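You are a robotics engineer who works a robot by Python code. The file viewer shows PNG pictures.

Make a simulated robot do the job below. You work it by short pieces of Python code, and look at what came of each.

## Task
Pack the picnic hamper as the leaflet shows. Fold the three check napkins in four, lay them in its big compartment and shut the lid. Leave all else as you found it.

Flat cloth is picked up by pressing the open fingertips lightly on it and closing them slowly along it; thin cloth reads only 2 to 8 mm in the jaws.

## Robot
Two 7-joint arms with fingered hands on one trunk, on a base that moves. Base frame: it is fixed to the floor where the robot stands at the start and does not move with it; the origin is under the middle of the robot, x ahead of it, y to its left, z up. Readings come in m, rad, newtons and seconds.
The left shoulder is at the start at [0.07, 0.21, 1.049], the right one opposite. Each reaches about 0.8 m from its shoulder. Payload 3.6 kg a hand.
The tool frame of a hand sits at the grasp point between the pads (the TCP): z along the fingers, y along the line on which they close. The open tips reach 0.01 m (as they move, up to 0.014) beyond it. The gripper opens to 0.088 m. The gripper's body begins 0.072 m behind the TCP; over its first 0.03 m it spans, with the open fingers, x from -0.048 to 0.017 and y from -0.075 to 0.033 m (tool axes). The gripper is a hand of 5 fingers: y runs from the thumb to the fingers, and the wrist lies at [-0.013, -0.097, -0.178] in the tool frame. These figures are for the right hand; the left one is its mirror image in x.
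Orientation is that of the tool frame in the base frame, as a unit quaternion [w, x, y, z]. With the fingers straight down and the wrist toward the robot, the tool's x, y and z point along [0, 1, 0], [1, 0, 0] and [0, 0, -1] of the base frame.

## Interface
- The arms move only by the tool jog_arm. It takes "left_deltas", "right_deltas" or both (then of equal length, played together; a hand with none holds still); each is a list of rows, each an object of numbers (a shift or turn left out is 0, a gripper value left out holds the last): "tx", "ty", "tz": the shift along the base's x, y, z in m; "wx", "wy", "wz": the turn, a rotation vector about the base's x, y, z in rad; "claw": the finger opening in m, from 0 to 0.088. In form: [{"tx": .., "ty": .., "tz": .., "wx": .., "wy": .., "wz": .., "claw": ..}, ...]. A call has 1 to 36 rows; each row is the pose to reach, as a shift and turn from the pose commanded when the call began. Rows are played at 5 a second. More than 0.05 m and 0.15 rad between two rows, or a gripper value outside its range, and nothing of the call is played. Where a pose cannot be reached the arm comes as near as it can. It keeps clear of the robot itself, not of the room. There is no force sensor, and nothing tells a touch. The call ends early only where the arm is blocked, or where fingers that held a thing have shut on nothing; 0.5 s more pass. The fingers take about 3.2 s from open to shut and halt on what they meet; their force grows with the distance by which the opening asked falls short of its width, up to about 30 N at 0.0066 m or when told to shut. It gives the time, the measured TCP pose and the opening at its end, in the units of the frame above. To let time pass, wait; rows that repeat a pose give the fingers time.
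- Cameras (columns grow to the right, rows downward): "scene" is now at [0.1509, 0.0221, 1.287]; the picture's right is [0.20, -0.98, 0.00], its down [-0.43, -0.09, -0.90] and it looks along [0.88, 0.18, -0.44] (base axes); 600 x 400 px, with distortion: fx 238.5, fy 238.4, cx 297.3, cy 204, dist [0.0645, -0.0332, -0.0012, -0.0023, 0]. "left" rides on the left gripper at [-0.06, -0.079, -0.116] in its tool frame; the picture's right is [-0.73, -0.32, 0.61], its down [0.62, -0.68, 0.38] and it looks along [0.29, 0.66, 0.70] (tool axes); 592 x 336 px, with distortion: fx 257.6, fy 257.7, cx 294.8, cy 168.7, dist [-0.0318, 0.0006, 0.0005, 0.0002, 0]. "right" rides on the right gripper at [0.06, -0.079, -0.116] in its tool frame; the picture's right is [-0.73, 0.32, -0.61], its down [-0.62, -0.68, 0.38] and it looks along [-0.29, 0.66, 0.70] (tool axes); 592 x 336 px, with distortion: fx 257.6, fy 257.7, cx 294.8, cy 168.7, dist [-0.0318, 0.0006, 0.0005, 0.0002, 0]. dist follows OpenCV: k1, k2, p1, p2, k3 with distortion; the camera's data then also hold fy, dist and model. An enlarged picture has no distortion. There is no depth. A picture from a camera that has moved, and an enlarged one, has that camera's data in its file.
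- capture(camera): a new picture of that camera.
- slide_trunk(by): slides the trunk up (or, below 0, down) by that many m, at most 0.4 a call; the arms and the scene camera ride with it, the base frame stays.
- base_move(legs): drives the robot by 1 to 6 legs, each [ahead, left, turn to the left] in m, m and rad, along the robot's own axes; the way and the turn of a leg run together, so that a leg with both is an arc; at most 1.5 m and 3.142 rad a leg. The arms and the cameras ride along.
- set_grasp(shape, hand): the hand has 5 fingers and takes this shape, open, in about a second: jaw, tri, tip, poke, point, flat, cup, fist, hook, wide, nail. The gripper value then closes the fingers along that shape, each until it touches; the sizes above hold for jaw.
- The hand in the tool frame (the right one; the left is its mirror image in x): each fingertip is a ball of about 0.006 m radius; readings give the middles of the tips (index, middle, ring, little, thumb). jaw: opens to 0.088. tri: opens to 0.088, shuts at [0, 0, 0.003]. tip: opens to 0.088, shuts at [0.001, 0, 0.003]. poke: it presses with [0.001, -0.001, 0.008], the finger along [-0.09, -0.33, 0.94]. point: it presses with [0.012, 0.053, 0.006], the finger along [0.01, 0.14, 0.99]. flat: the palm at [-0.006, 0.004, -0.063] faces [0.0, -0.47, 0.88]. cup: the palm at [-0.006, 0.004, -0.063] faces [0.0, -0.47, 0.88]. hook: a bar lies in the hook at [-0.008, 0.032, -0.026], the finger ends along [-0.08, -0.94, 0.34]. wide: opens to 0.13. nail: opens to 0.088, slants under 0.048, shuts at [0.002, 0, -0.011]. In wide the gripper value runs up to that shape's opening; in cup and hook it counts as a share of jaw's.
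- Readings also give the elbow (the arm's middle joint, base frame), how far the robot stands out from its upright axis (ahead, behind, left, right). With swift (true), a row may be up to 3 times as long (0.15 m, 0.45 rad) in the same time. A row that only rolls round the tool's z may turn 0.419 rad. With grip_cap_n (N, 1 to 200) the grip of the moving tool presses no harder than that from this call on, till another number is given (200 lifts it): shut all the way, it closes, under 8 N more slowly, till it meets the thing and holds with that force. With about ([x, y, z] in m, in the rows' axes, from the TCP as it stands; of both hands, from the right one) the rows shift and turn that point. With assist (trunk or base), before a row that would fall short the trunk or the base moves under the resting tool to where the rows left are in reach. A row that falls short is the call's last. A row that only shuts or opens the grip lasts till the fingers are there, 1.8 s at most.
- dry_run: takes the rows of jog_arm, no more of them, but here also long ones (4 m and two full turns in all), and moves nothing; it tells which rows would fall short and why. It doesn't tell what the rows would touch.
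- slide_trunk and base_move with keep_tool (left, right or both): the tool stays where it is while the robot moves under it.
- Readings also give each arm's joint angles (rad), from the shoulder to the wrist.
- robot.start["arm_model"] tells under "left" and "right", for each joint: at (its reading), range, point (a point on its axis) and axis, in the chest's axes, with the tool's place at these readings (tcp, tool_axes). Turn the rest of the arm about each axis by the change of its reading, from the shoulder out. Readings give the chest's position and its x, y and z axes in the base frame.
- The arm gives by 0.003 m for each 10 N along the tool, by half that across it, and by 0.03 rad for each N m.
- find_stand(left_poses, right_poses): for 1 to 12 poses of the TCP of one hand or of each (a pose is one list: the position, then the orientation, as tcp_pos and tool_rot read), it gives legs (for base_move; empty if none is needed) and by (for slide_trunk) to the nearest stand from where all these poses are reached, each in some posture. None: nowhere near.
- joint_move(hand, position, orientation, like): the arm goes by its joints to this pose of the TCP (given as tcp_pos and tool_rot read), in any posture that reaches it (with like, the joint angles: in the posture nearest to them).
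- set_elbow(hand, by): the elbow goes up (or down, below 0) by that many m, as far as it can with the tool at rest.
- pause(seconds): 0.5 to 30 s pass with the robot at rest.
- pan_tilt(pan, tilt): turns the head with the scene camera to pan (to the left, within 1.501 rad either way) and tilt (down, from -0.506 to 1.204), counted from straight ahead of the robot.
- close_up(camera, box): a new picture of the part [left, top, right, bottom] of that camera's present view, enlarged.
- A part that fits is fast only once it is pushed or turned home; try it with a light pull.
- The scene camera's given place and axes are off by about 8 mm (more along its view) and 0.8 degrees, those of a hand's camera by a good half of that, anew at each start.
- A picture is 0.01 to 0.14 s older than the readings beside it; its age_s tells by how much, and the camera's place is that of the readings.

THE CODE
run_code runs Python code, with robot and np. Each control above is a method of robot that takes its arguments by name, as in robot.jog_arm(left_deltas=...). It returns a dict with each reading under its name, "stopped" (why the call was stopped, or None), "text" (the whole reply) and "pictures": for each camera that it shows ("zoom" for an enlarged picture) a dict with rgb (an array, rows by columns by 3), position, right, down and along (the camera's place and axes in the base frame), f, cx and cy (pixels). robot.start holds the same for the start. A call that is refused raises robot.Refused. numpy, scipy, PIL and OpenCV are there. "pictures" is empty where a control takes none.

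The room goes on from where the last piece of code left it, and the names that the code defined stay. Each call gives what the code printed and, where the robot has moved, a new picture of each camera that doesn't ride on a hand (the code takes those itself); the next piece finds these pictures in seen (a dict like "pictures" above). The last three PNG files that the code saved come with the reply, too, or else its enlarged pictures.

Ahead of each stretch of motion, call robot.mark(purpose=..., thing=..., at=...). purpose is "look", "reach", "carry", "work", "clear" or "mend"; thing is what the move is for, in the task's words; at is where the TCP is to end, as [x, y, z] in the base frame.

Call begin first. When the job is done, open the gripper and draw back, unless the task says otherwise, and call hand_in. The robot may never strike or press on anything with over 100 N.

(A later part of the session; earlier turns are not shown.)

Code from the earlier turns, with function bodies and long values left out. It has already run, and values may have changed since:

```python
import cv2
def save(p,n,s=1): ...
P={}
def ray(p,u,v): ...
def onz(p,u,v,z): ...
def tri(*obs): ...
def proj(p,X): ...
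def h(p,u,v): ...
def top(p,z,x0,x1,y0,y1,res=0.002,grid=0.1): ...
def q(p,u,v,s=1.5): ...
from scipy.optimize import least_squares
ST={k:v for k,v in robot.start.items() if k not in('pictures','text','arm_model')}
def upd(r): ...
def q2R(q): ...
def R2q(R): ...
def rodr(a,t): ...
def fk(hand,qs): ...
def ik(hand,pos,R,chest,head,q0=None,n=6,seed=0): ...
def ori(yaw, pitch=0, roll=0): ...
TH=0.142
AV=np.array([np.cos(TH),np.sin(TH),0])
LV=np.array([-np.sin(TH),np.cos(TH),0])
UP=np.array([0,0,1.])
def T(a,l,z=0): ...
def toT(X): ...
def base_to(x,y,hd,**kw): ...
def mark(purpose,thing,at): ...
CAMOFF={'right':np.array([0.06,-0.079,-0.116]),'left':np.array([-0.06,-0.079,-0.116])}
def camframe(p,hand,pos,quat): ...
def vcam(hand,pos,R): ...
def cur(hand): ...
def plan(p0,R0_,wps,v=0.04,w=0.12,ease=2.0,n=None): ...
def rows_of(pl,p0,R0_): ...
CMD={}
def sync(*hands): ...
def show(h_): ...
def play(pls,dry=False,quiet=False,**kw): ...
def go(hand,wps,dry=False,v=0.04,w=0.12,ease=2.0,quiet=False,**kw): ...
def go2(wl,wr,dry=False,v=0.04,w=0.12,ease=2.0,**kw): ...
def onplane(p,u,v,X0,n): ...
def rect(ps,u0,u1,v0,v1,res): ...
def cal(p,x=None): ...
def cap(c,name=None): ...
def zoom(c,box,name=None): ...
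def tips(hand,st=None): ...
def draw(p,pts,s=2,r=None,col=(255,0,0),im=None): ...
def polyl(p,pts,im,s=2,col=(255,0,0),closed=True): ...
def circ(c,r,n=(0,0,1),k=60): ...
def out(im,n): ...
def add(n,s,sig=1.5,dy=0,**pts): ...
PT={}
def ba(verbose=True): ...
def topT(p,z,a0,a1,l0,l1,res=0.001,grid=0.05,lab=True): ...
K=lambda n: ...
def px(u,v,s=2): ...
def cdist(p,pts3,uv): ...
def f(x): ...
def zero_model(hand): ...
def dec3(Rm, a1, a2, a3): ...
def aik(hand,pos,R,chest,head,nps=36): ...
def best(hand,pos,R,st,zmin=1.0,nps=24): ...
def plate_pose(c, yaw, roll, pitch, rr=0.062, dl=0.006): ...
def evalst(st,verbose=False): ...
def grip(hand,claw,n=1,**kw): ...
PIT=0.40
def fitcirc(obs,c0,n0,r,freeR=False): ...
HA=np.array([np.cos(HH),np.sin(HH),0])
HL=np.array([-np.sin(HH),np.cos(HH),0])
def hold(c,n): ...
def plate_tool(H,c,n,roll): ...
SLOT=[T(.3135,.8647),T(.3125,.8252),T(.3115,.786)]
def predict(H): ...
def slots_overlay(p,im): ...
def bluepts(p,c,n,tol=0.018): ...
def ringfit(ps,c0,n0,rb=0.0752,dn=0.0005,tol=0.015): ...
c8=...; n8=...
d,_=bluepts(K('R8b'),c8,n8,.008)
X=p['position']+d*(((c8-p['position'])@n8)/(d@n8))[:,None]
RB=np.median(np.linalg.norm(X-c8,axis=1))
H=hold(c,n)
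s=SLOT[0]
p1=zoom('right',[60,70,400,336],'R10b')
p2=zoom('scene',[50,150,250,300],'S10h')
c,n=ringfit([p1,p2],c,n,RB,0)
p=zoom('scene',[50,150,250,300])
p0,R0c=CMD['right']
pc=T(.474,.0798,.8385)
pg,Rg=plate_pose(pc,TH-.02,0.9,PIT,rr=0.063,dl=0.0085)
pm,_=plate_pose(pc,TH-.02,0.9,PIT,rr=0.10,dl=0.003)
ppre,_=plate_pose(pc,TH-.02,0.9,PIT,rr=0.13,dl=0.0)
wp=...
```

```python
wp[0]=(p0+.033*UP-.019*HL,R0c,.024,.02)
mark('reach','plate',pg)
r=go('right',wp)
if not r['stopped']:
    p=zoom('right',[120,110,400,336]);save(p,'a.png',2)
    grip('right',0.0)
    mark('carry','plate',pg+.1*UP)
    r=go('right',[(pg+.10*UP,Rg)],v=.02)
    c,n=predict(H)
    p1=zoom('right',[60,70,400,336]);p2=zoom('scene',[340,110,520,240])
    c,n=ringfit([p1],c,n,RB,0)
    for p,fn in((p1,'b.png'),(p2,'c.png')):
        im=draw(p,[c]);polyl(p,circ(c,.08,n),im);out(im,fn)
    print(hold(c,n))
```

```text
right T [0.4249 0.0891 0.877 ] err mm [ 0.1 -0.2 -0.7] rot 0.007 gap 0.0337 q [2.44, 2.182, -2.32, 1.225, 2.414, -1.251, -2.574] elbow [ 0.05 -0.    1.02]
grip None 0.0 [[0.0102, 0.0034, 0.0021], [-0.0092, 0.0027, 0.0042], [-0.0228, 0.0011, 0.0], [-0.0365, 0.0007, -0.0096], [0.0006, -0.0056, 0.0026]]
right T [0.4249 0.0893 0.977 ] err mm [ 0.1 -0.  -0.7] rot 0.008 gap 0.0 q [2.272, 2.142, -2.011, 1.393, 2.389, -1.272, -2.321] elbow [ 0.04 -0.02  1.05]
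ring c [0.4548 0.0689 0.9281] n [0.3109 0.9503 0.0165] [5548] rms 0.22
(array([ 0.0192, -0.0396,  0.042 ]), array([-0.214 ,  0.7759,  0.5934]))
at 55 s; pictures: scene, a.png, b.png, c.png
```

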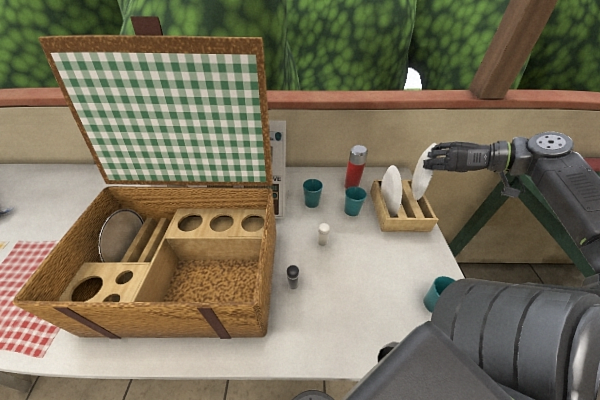

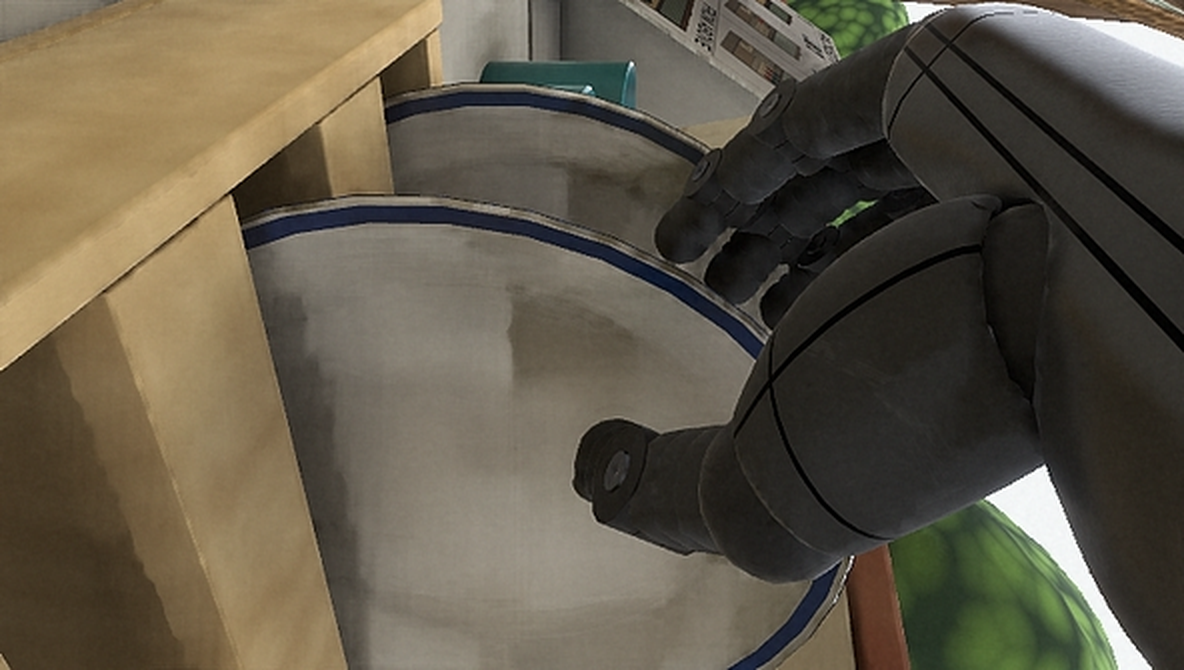

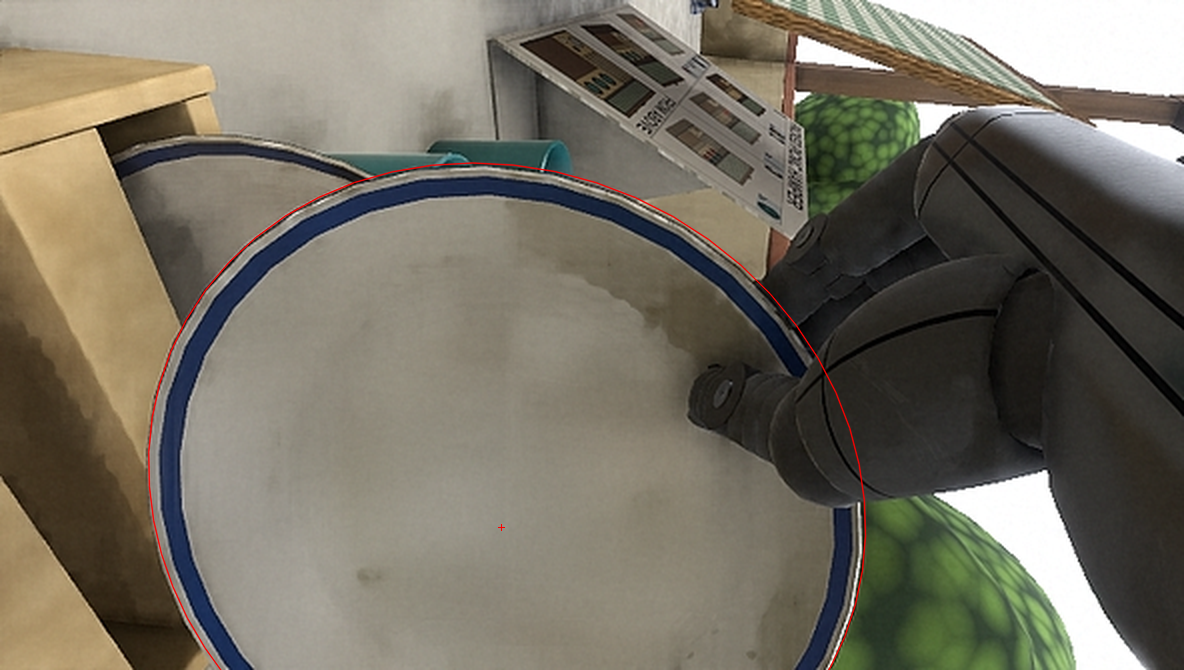

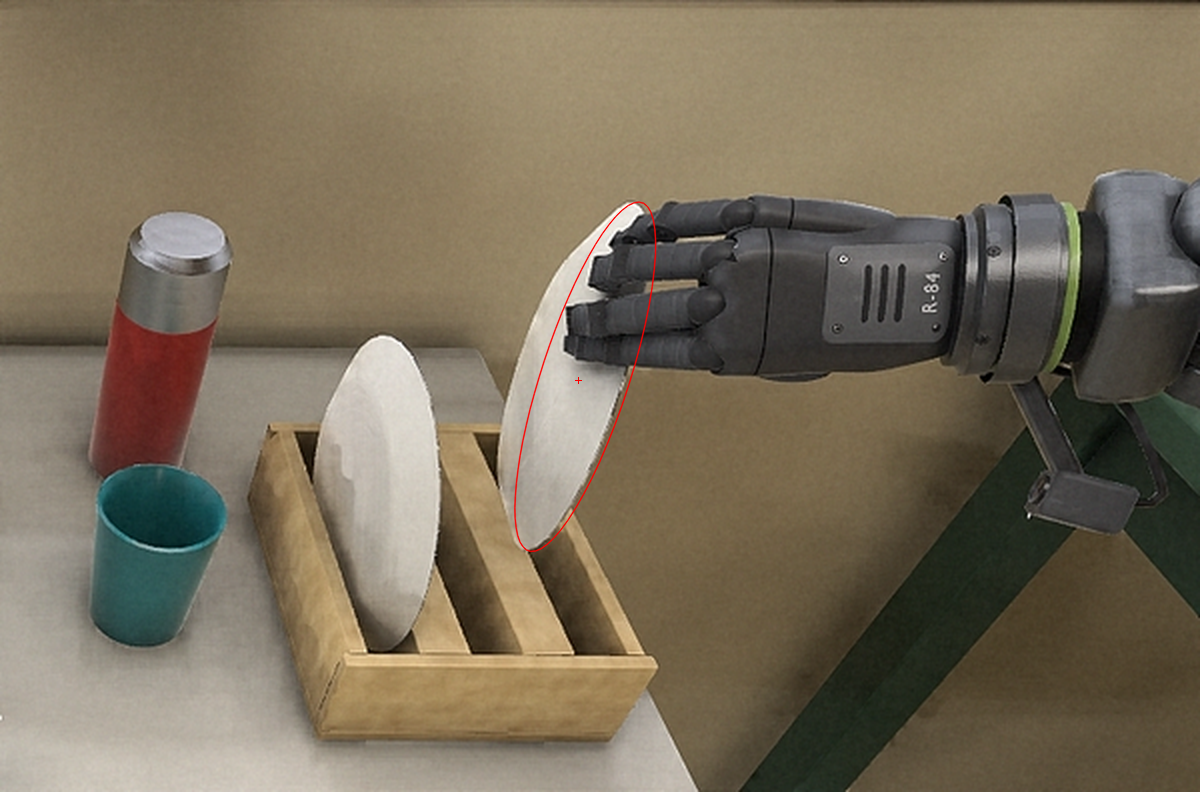

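```python
def carry_plate(s,l0):
    global H,c,n
    H=hold(c,n);s0=s-0.004*HL;ls=toT(s)[1]
    wp=[plate_tool(H,T(.42,l0+.02,1.02),LV+.2*AV,.55),plate_tool(H,T(.33,.33,1.06),LV+.1*AV,.35),plate_tool(H,T(.30,ls-.15,1.06),HL,.1),plate_tool(H,s0+1.04*UP,HL,0.0),plate_tool(H,s0+0.97*UP,HL,0.0)]
    fin=plate_tool(H,s0+0.845*UP,HL,0.0)
    r=go('right',wp+[fin],dry=True)
    if 'every row' not in r['text']: return
    mark('carry','plate',fin[0]);r=go('right',wp,v=.04,w=.1)
    c,n=predict(H)
    p1=zoom('right',[60,70,400,336]);p2=zoom('scene',[50,120,250,290])
    c,n=ringfit([p1,p2],c,n,RB,0)
    for p,fn in((p1,'a.png'),(p2,'b.png')):
        im=draw(p,[c]);polyl(p,circ(c,.08,n),im);out(im,fn)
    H=hold(c,n);print(H)
carry_plate(SLOT[1],.08)
```

```text
dry 29 rows: every row is in reach
right fingertips at the last pose, as now bent (base frame): [[0.865, 0.722, 0.904], [0.876, 0.724, 0.905], [0.891, 0.721, 0.911], [0.903, 0.723, 0.922], [0.871, 0.715, 0.9]]
right T [0.3131 0.8317 1.0294] err mm [ 0.3  0.6 -0.6] rot 0.007 gap 0.0 q [1.475, 0.363, -1.487, 1.196, 2.082, -0.407, -0.953] elbow [0.26 0.37 1.12]
ring c [0.317  0.8234 0.9703] n [-0.0366  0.9986  0.0376] [2694, 163] rms 0.37
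(array([ 0.0145, -0.0394,  0.0426]), array([-0.1928,  0.8041,  0.5624]))
at 62 s; pictures: scene, a.png, b.png
```

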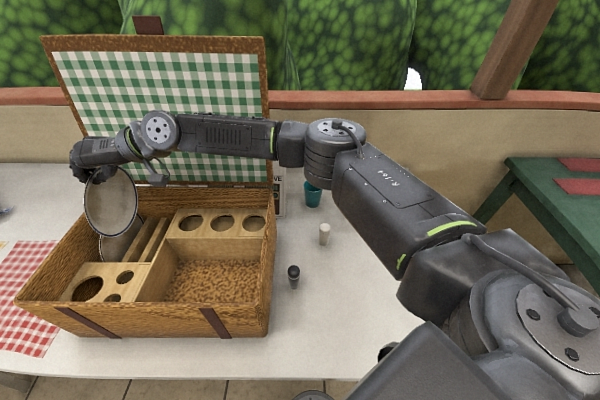

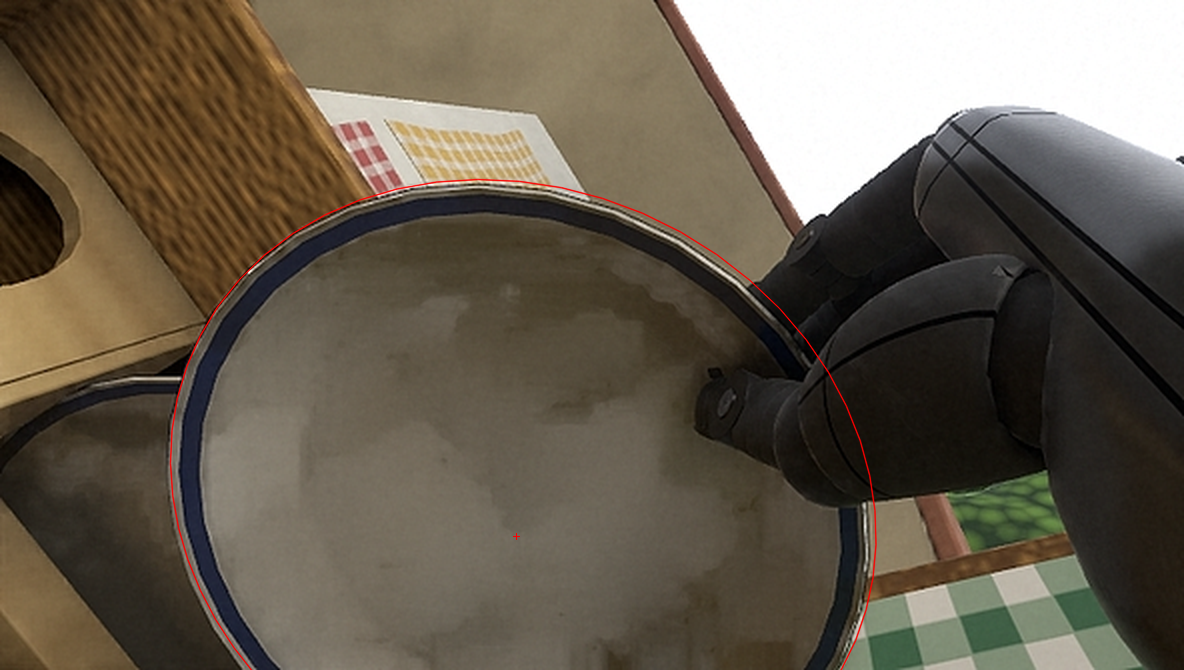

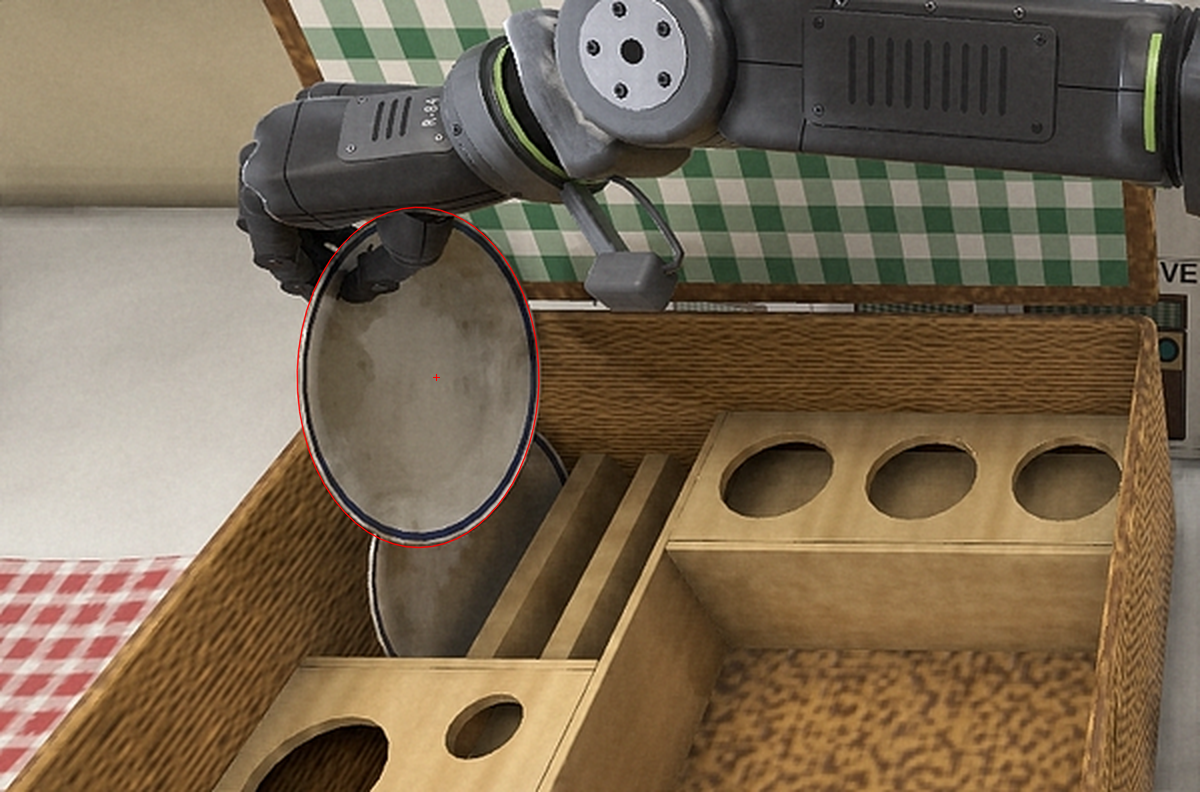

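```python
def lower_plate(s,roll=0.1):
    sync('right')
    wp=[plate_tool(H,s-.003*HL+.925*UP,HL,roll),plate_tool(H,s-.003*HL+.90*UP,HL,roll),plate_tool(H,s-.007*HL+.868*UP,HL,roll),plate_tool(H,s-.008*HL+.8455*UP,HL,roll)]
    p_,R_=wp[-1];print('cam',toT(p_+R_.apply(CAMOFF['right'])),'wrist',toT(p_+R_.apply([-.013,-.097,-.178])))
    r=go('right',wp,v=.018)
    c,n=predict(H);p1=zoom('right',[60,70,400,336]);c,n=ringfit([p1],c,n,RB,0)
    im=draw(p1,[c]);polyl(p1,circ(c,.08,n),im);out(im,'a.png')
    if not r['stopped'] and c[2]<0.853:
        mark('clear','plate',p_+.05*UP);grip('right',0.02)
    save(zoom('scene',[50,150,250,300]),'b.png',2)
lower_plate(SLOT[1])
```

```text
cam [0.2553 0.689  0.9409] wrist [0.3189 0.6519 1.0048]
right T [0.3063 0.8274 0.9041] err mm [-0.3 -0.6  0. ] rot 0.003 gap 0.0 q [1.246, 0.326, -1.487, 1.148, 2.009, -0.279, -1.094] elbow [0.25 0.37 1.06]
ring c [0.2377 0.6833 0.8713] n [-0.7181  0.6953  0.0299] [111] rms 0.0
at 64 s; pictures: scene, a.png, b.png
```

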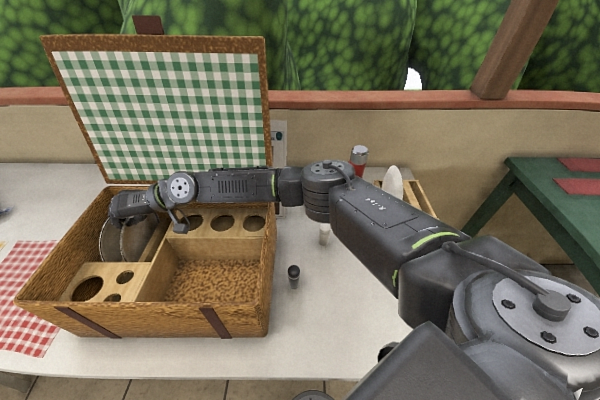

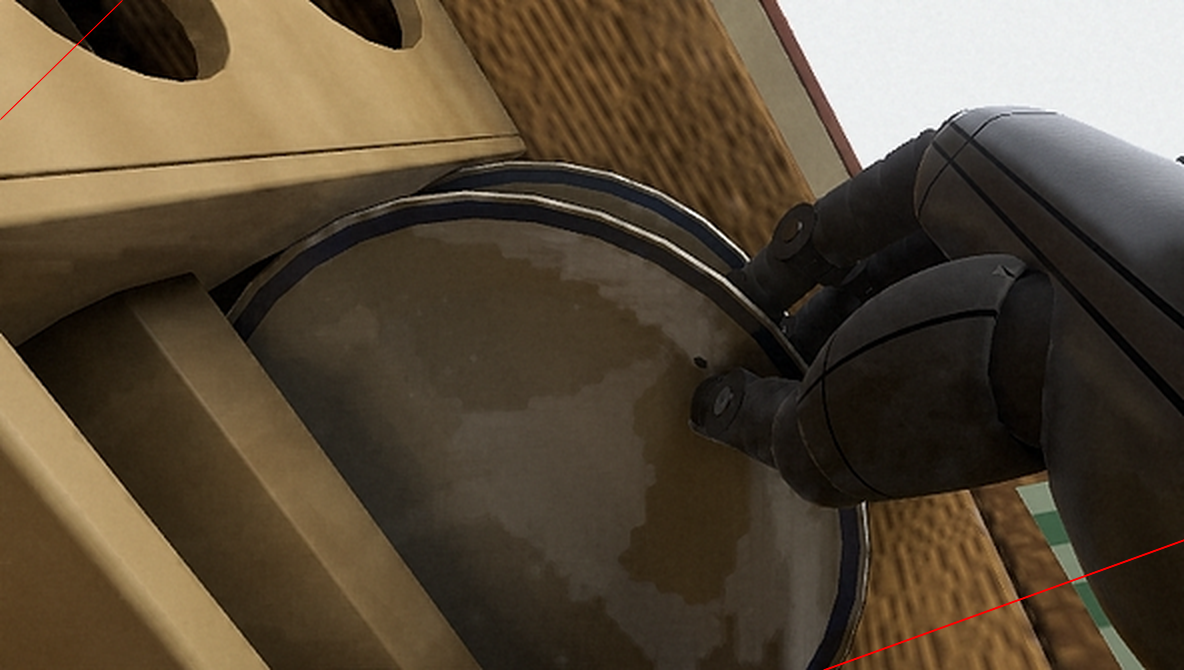

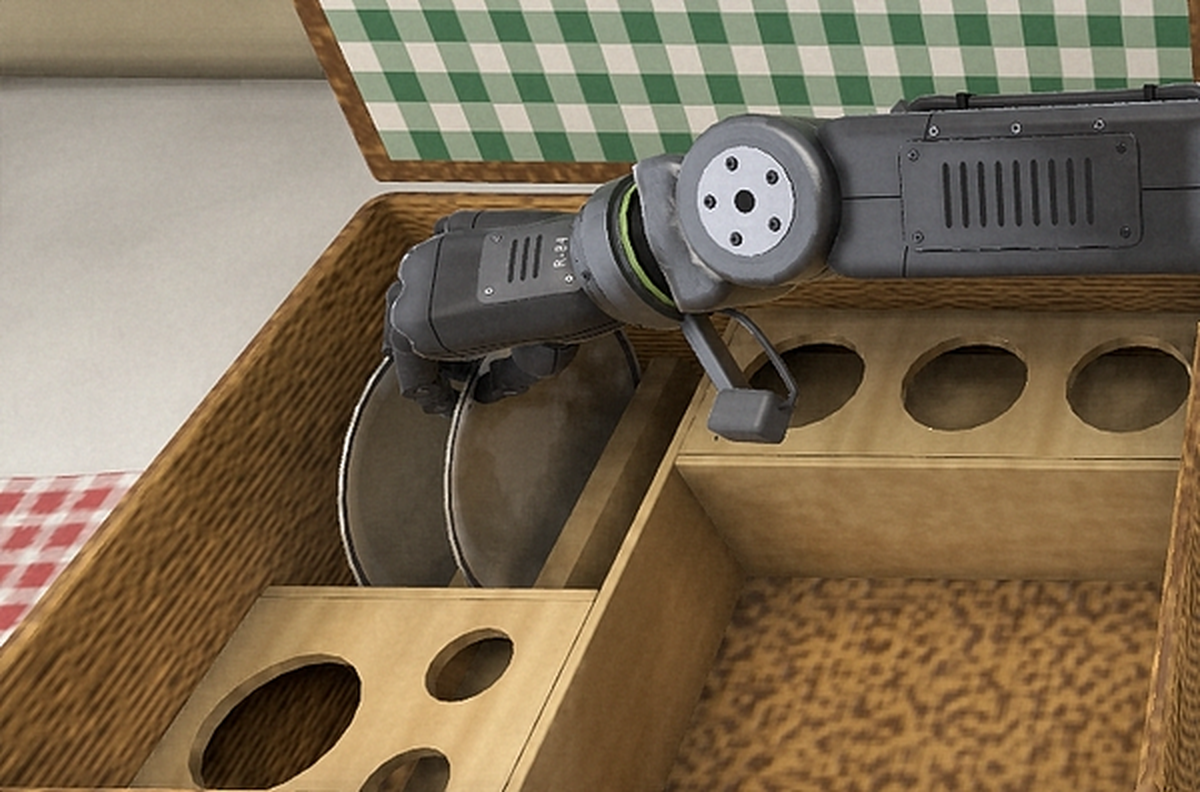

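```python
p0,R0c=CMD['right']
mark('clear','plate',p0+.05*UP);grip('right',0.02)
pc=T(.474,.1298,.8385)
pg,Rg=plate_pose(pc,TH-.02,0.9,PIT,rr=0.063,dl=0.0085);pm,_=plate_pose(pc,TH-.02,0.9,PIT,rr=0.10,dl=0.003);ppre,_=plate_pose(pc,TH-.02,0.9,PIT,rr=0.13,dl=0.0)
wp=[(p0+.033*UP-.019*HL,R0c,.02,.02),(p0+.095*UP-.055*HL,R0c,.034),(T(.30,.5,1.035),ori(TH+1.55,.55,-.3),.034),(T(.345,.22,.99),ori(TH+1.55,.42,-.8),.034),(ppre,Rg,.034),(pm,Rg,.034,.025),(pg,Rg,.034,.02)]
r=go('right',wp,dry=True)
if 'every row' in r['text']:
  mark('reach','plate',pg);r=go('right',wp)
  if not r['stopped']:
    p=zoom('right',[120,110,400,336]);save(p,'a.png',2)
    grip('right',0.0)
    mark('carry','plate',pg+.1*UP)
    r=go('right',[(pg+.10*UP,Rg)],v=.02)
    c,n=predict(H)
    p1=zoom('right',[60,70,400,336]);p2=zoom('scene',[340,110,520,240])
    c,n=ringfit([p1],c,n,RB,0)
    for p,fn in((p1,'b.png'),(p2,'c.png')):
        im=draw(p,[c]);polyl(p,circ(c,.08,n),im);out(im,fn)
    print(hold(c,n))
```

```text
grip None 0.0197 [[0.0058, 0.0169, 0.0027], [-0.009, 0.0157, 0.0028], [-0.0233, 0.0166, 0.0002], [-0.0348, 0.0181, -0.0108], [0.0, -0.0166, 0.0028]]
dry 27 rows: every row is in reach
right fingertips at the last pose, as now bent (base frame): [[1.071, 0.062, 0.875], [1.08, 0.064, 0.887], [1.087, 0.063, 0.899], [1.086, 0.061, 0.916], [1.088, 0.034, 0.872]]
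right T [0.424  0.1388 0.8773] err mm [-0.7 -0.6 -0.4] rot 0.002 gap 0.0326 q [0.806, 1.787, -1.702, 1.429, 0.545, 0.998, -0.19] elbow [ 0.12 -0.    1.17]
grip None 0.0 [[0.0046, 0.0041, 0.0029], [-0.0089, 0.0048, 0.0037], [-0.0245, 0.0018, 0.0014], [-0.036, 0.0009, -0.0101], [-0.0001, -0.0061, 0.0031]]
right T [0.4241 0.1385 0.9773] err mm [-0.6 -0.9 -0.4] rot 0.002 gap 0.0 q [0.761, 1.998, -1.45, 1.581, 0.396, 0.958, 0.065] elbow [ 0.08 -0.01  1.23]
ring c [0.448  0.1219 0.9202] n [ 0.3009  0.9537 -0.0003] [6058] rms 0.21
(array([ 0.0297, -0.0361,  0.0438]), array([-0.1906,  0.7815,  0.5941]))
at 77 s; pictures: scene, a.png, b.png, c.png
```

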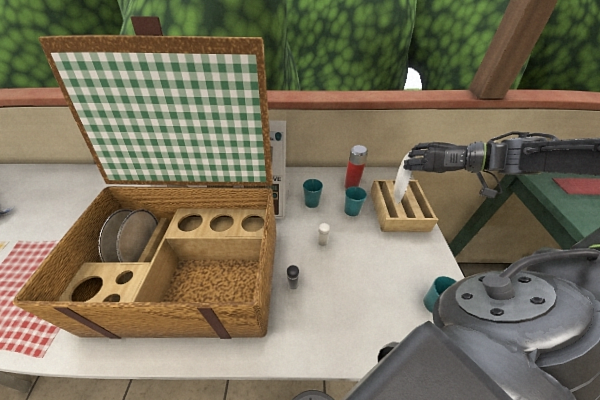

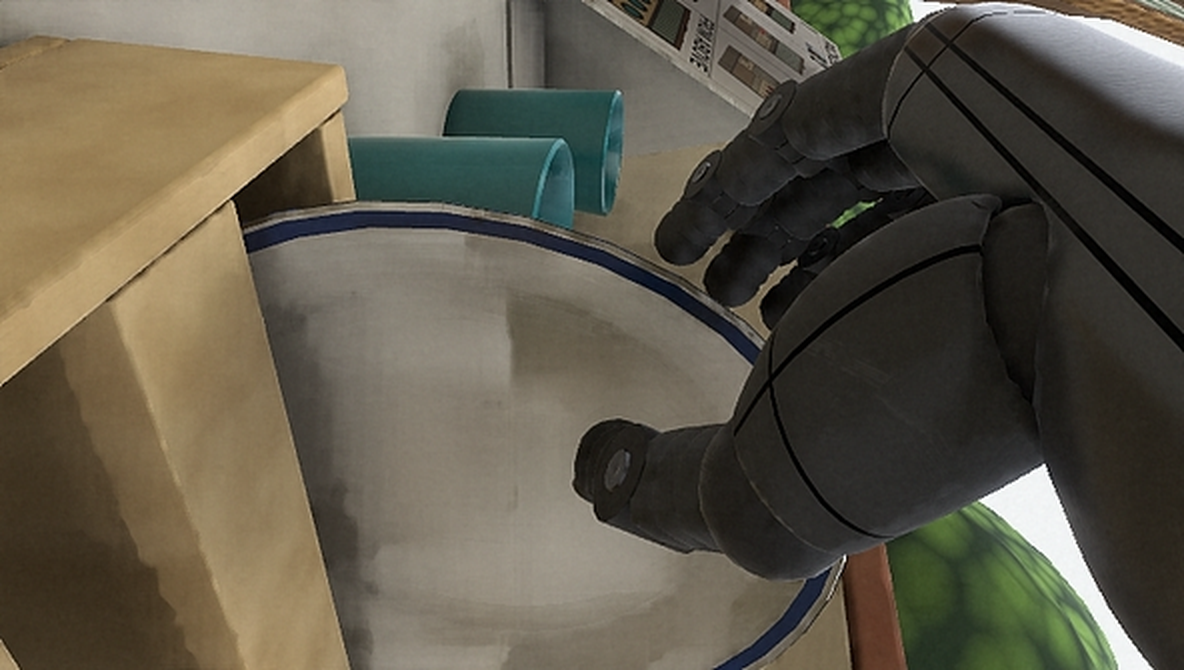

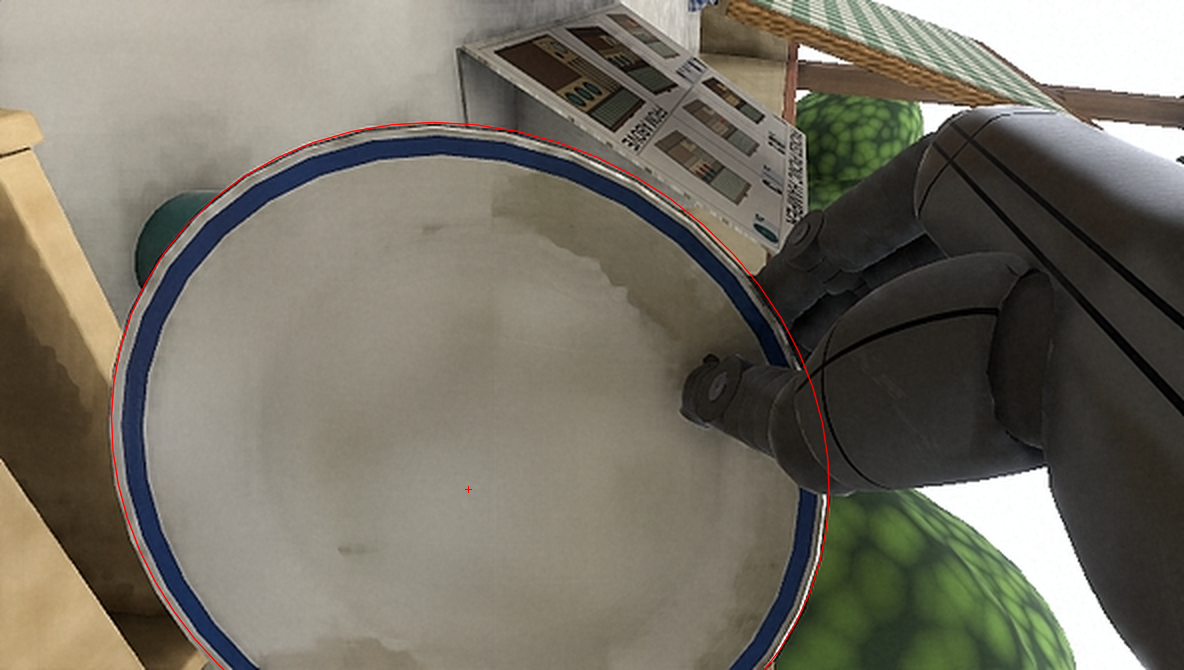

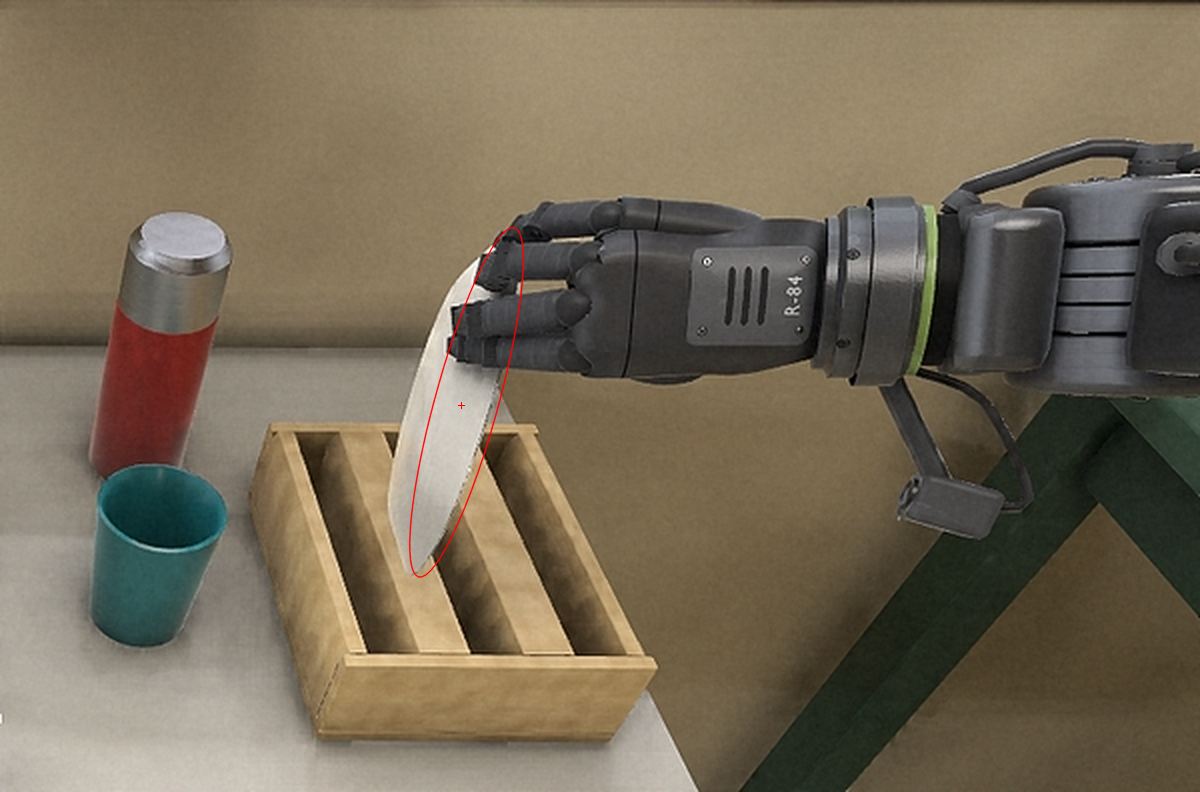

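```python
carry_plate(SLOT[2],.13)
for roll in(0,-.1):
    p_,R_=plate_tool(H,SLOT[2]-.008*HL+.8455*UP,HL,roll);print('cam',toT(p_+R_.apply(CAMOFF['right'])),'wrist',toT(p_+R_.apply([-.013,-.097,-.178])))
```

```text
dry 27 rows: every row is in reach
right fingertips at the last pose, as now bent (base frame): [[0.87, 0.681, 0.908], [0.881, 0.681, 0.91], [0.896, 0.679, 0.918], [0.904, 0.68, 0.932], [0.874, 0.673, 0.904]]
right T [0.3111 0.7895 1.0335] err mm [-0.5 -0.3 -0.1] rot 0.006 gap 0.0 q [1.065, 0.365, -0.843, 1.489, -1.92, 0.773, 2.44] elbow [0.24 0.34 1.02]
ring c [0.3084 0.7894 0.971 ] n [-0.0495  0.9917  0.1186] [2090, 27] rms 0.65
(array([ 0.0303, -0.0285,  0.0468]), array([-0.1948,  0.8525,  0.4851]))
cam [0.2483 0.6519 0.9458] wrist [0.2971 0.6193 1.0236]
cam [0.2586 0.6516 0.9512] wrist [0.3149 0.6188 1.0236]
at 84 s; pictures: scene, a.png, b.png
```

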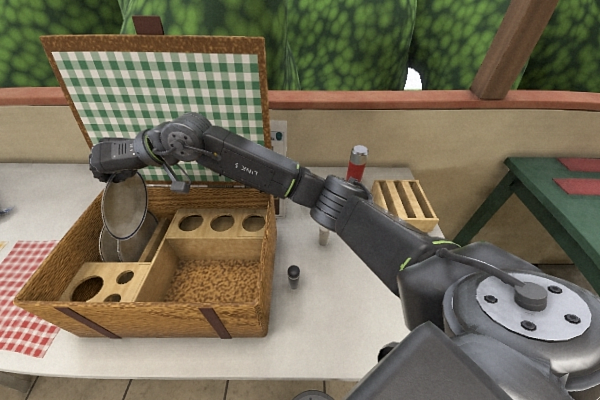

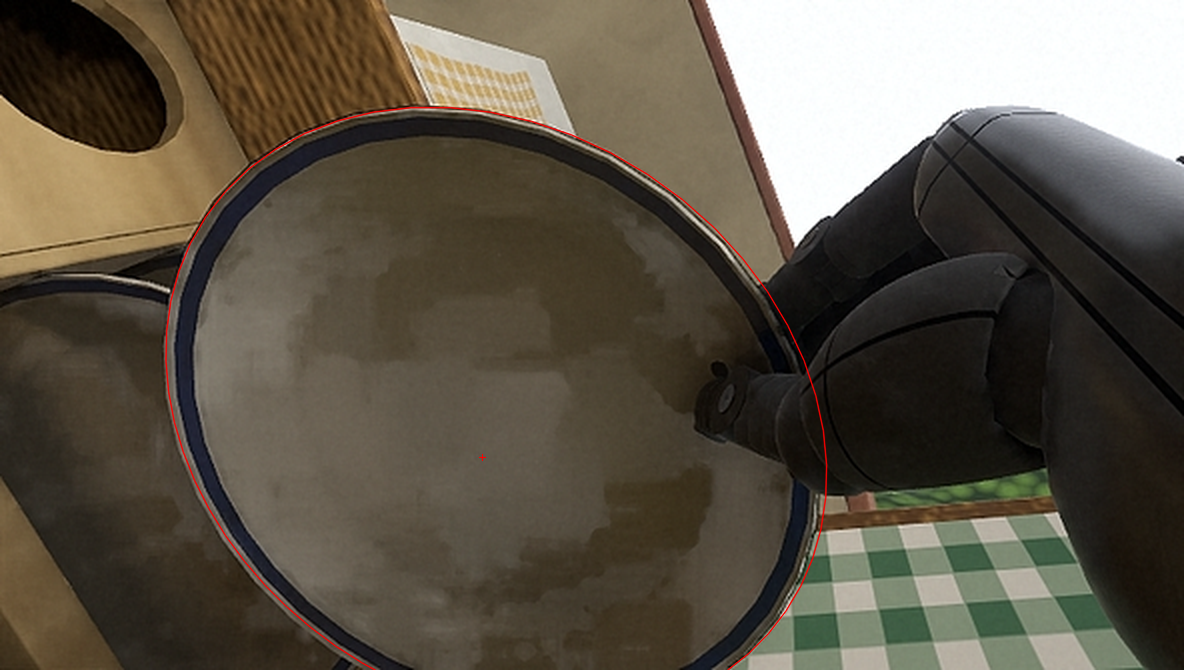

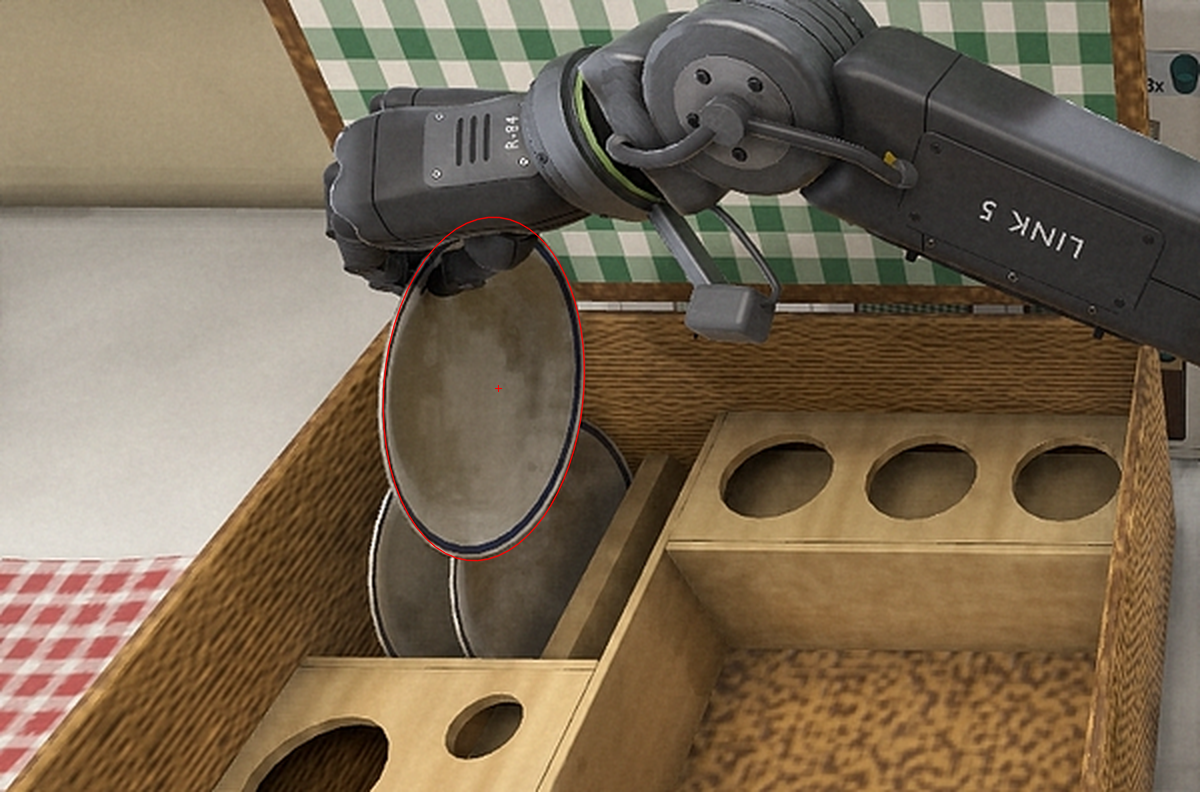

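```python
r=upd(robot.set_elbow(hand='right',by=0.12));print(r['stopped']);sync('right');show('right')
s=SLOT[2]
r=go('right',[plate_tool(H,s-.003*HL+.92*UP,HL,0.0)],v=.018)
c,n=predict(H)
p1=zoom('right',[60,70,400,336]);p2=zoom('scene',[50,130,250,290])
c,n=ringfit([p1],c,n,RB,0)
for p,fn in((p1,'a.png'),(p2,'b.png')):
    im=draw(p,[c]);polyl(p,circ(c,.08,n),im);slots_overlay(p,im);out(im,fn)
print(hold(c,n))
```

```text
None
right T [0.3116 0.7892 1.0333] err mm [0. 0. 0.] rot 0.0 gap 0.0 q [1.569, 0.527, -1.628, 1.487, -1.501, 0.272, 2.578] elbow [0.28 0.32 1.15]
right T [0.3108 0.7908 0.9823] err mm [-0.8  0.2  0.2] rot 0.008 gap 0.0 q [1.524, 0.478, -1.667, 1.471, -1.843, 0.328, 2.866] elbow [0.27 0.33 1.13]
ring c [0.317  0.7824 0.9198] n [-0.2925  0.9561 -0.0185] [1587] rms 0.43
(array([ 0.0251, -0.032 ,  0.0486]), array([0.075 , 0.9176, 0.3903]))
at 87 s; pictures: scene, a.png, b.png
```

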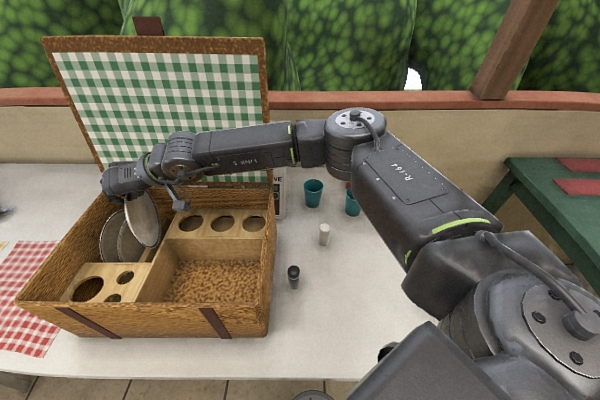

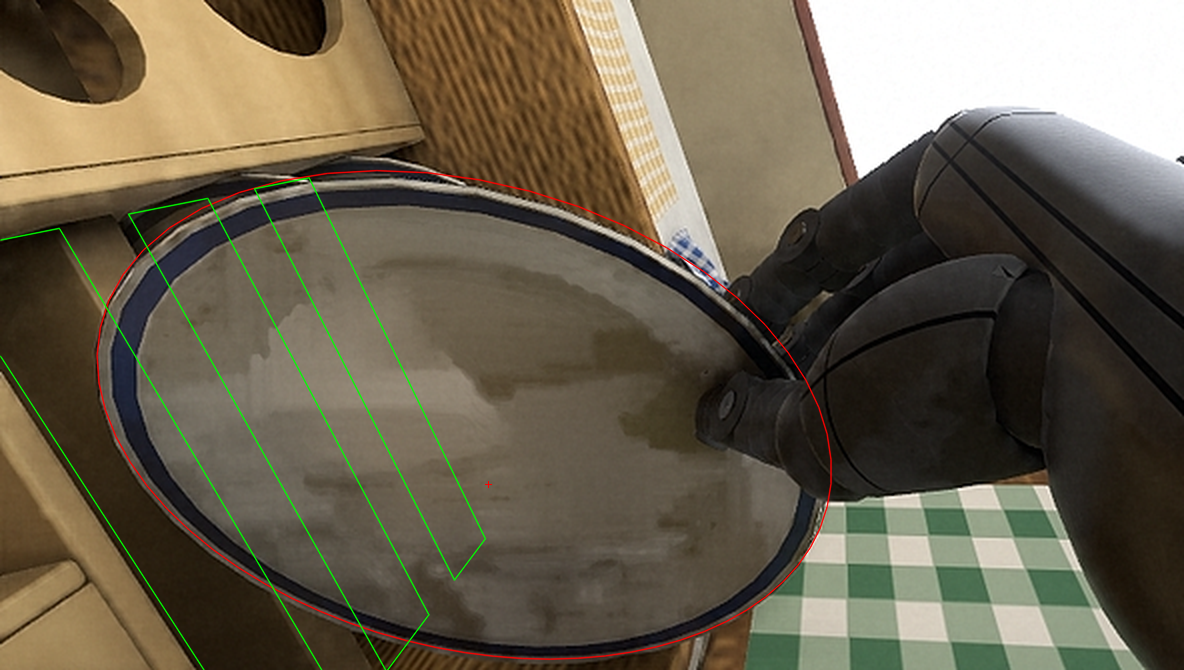

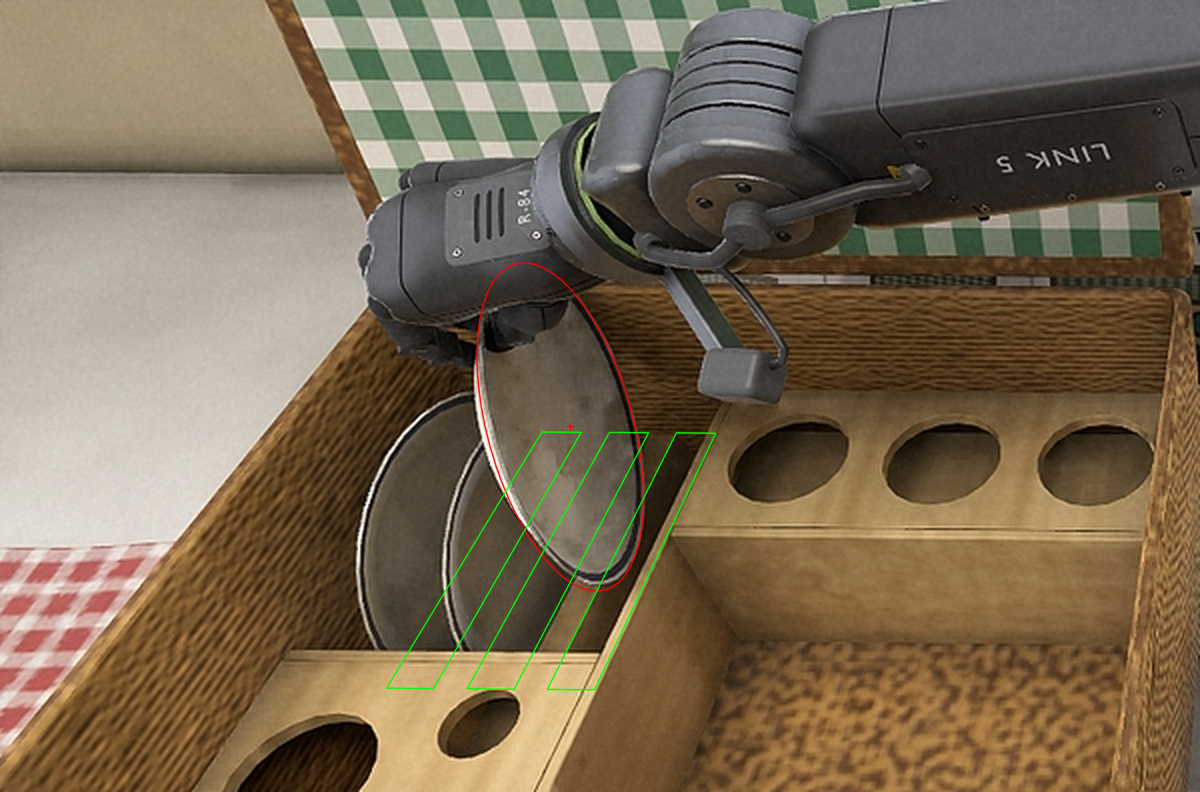

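```python
print(ST['right_fingertips'])
c,n=ringfit([p1,p2],c,n,RB,0)
H=hold(c,n);sync('right')
wp=[plate_tool(H,s-.003*HL+.912*UP,HL,0.0),plate_tool(H,s-.004*HL+.888*UP,HL,0.0)]
r=go('right',wp,v=.015,w=.1)
c,n=predict(H)
p1=zoom('right',[60,70,400,336]);p2=zoom('scene',[50,130,250,290])
c,n=ringfit([p1],c,n,RB,0)
for p,fn in((p1,'a.png'),(p2,'b.png')):
    im=draw(p,[c]);polyl(p,circ(c,.08,n),im);out(im,fn)
print(hold(c,n),ST['right_fingertips'])
```

```text
[[0.0058, 0.0058, 0.0035], [-0.01, 0.0029, 0.003], [-0.0218, -0.0002, -0.0015], [-0.036, -0.0001, -0.01], [-0.0011, -0.0049, 0.0035]]
ring c [0.317  0.7824 0.9198] n [-0.2925  0.9561 -0.0185] [1587, 0] rms 0.43
right T [0.3119 0.79   0.951 ] err mm [ 0.4 -0.5  0.2] rot 0.009 gap 0.0 q [0.864, 0.241, -0.799, 1.548, -2.594, 0.888, 2.918] elbow [0.2  0.36 0.97]
ring c [0.3031 0.7847 0.889 ] n [0.1712 0.985  0.0201] [1198] rms 0.33
(array([ 0.0331, -0.0276,  0.0457]), array([-0.096 ,  0.8969,  0.4317])) [[0.0017, 0.0063, 0.0036], [-0.0092, 0.0013, 0.0021], [-0.0223, -0.0032, -0.0043], [-0.036, -0.0001, -0.01], [-0.0005, -0.0055, 0.003]]
at 90 s; pictures: scene, a.png, b.png
```

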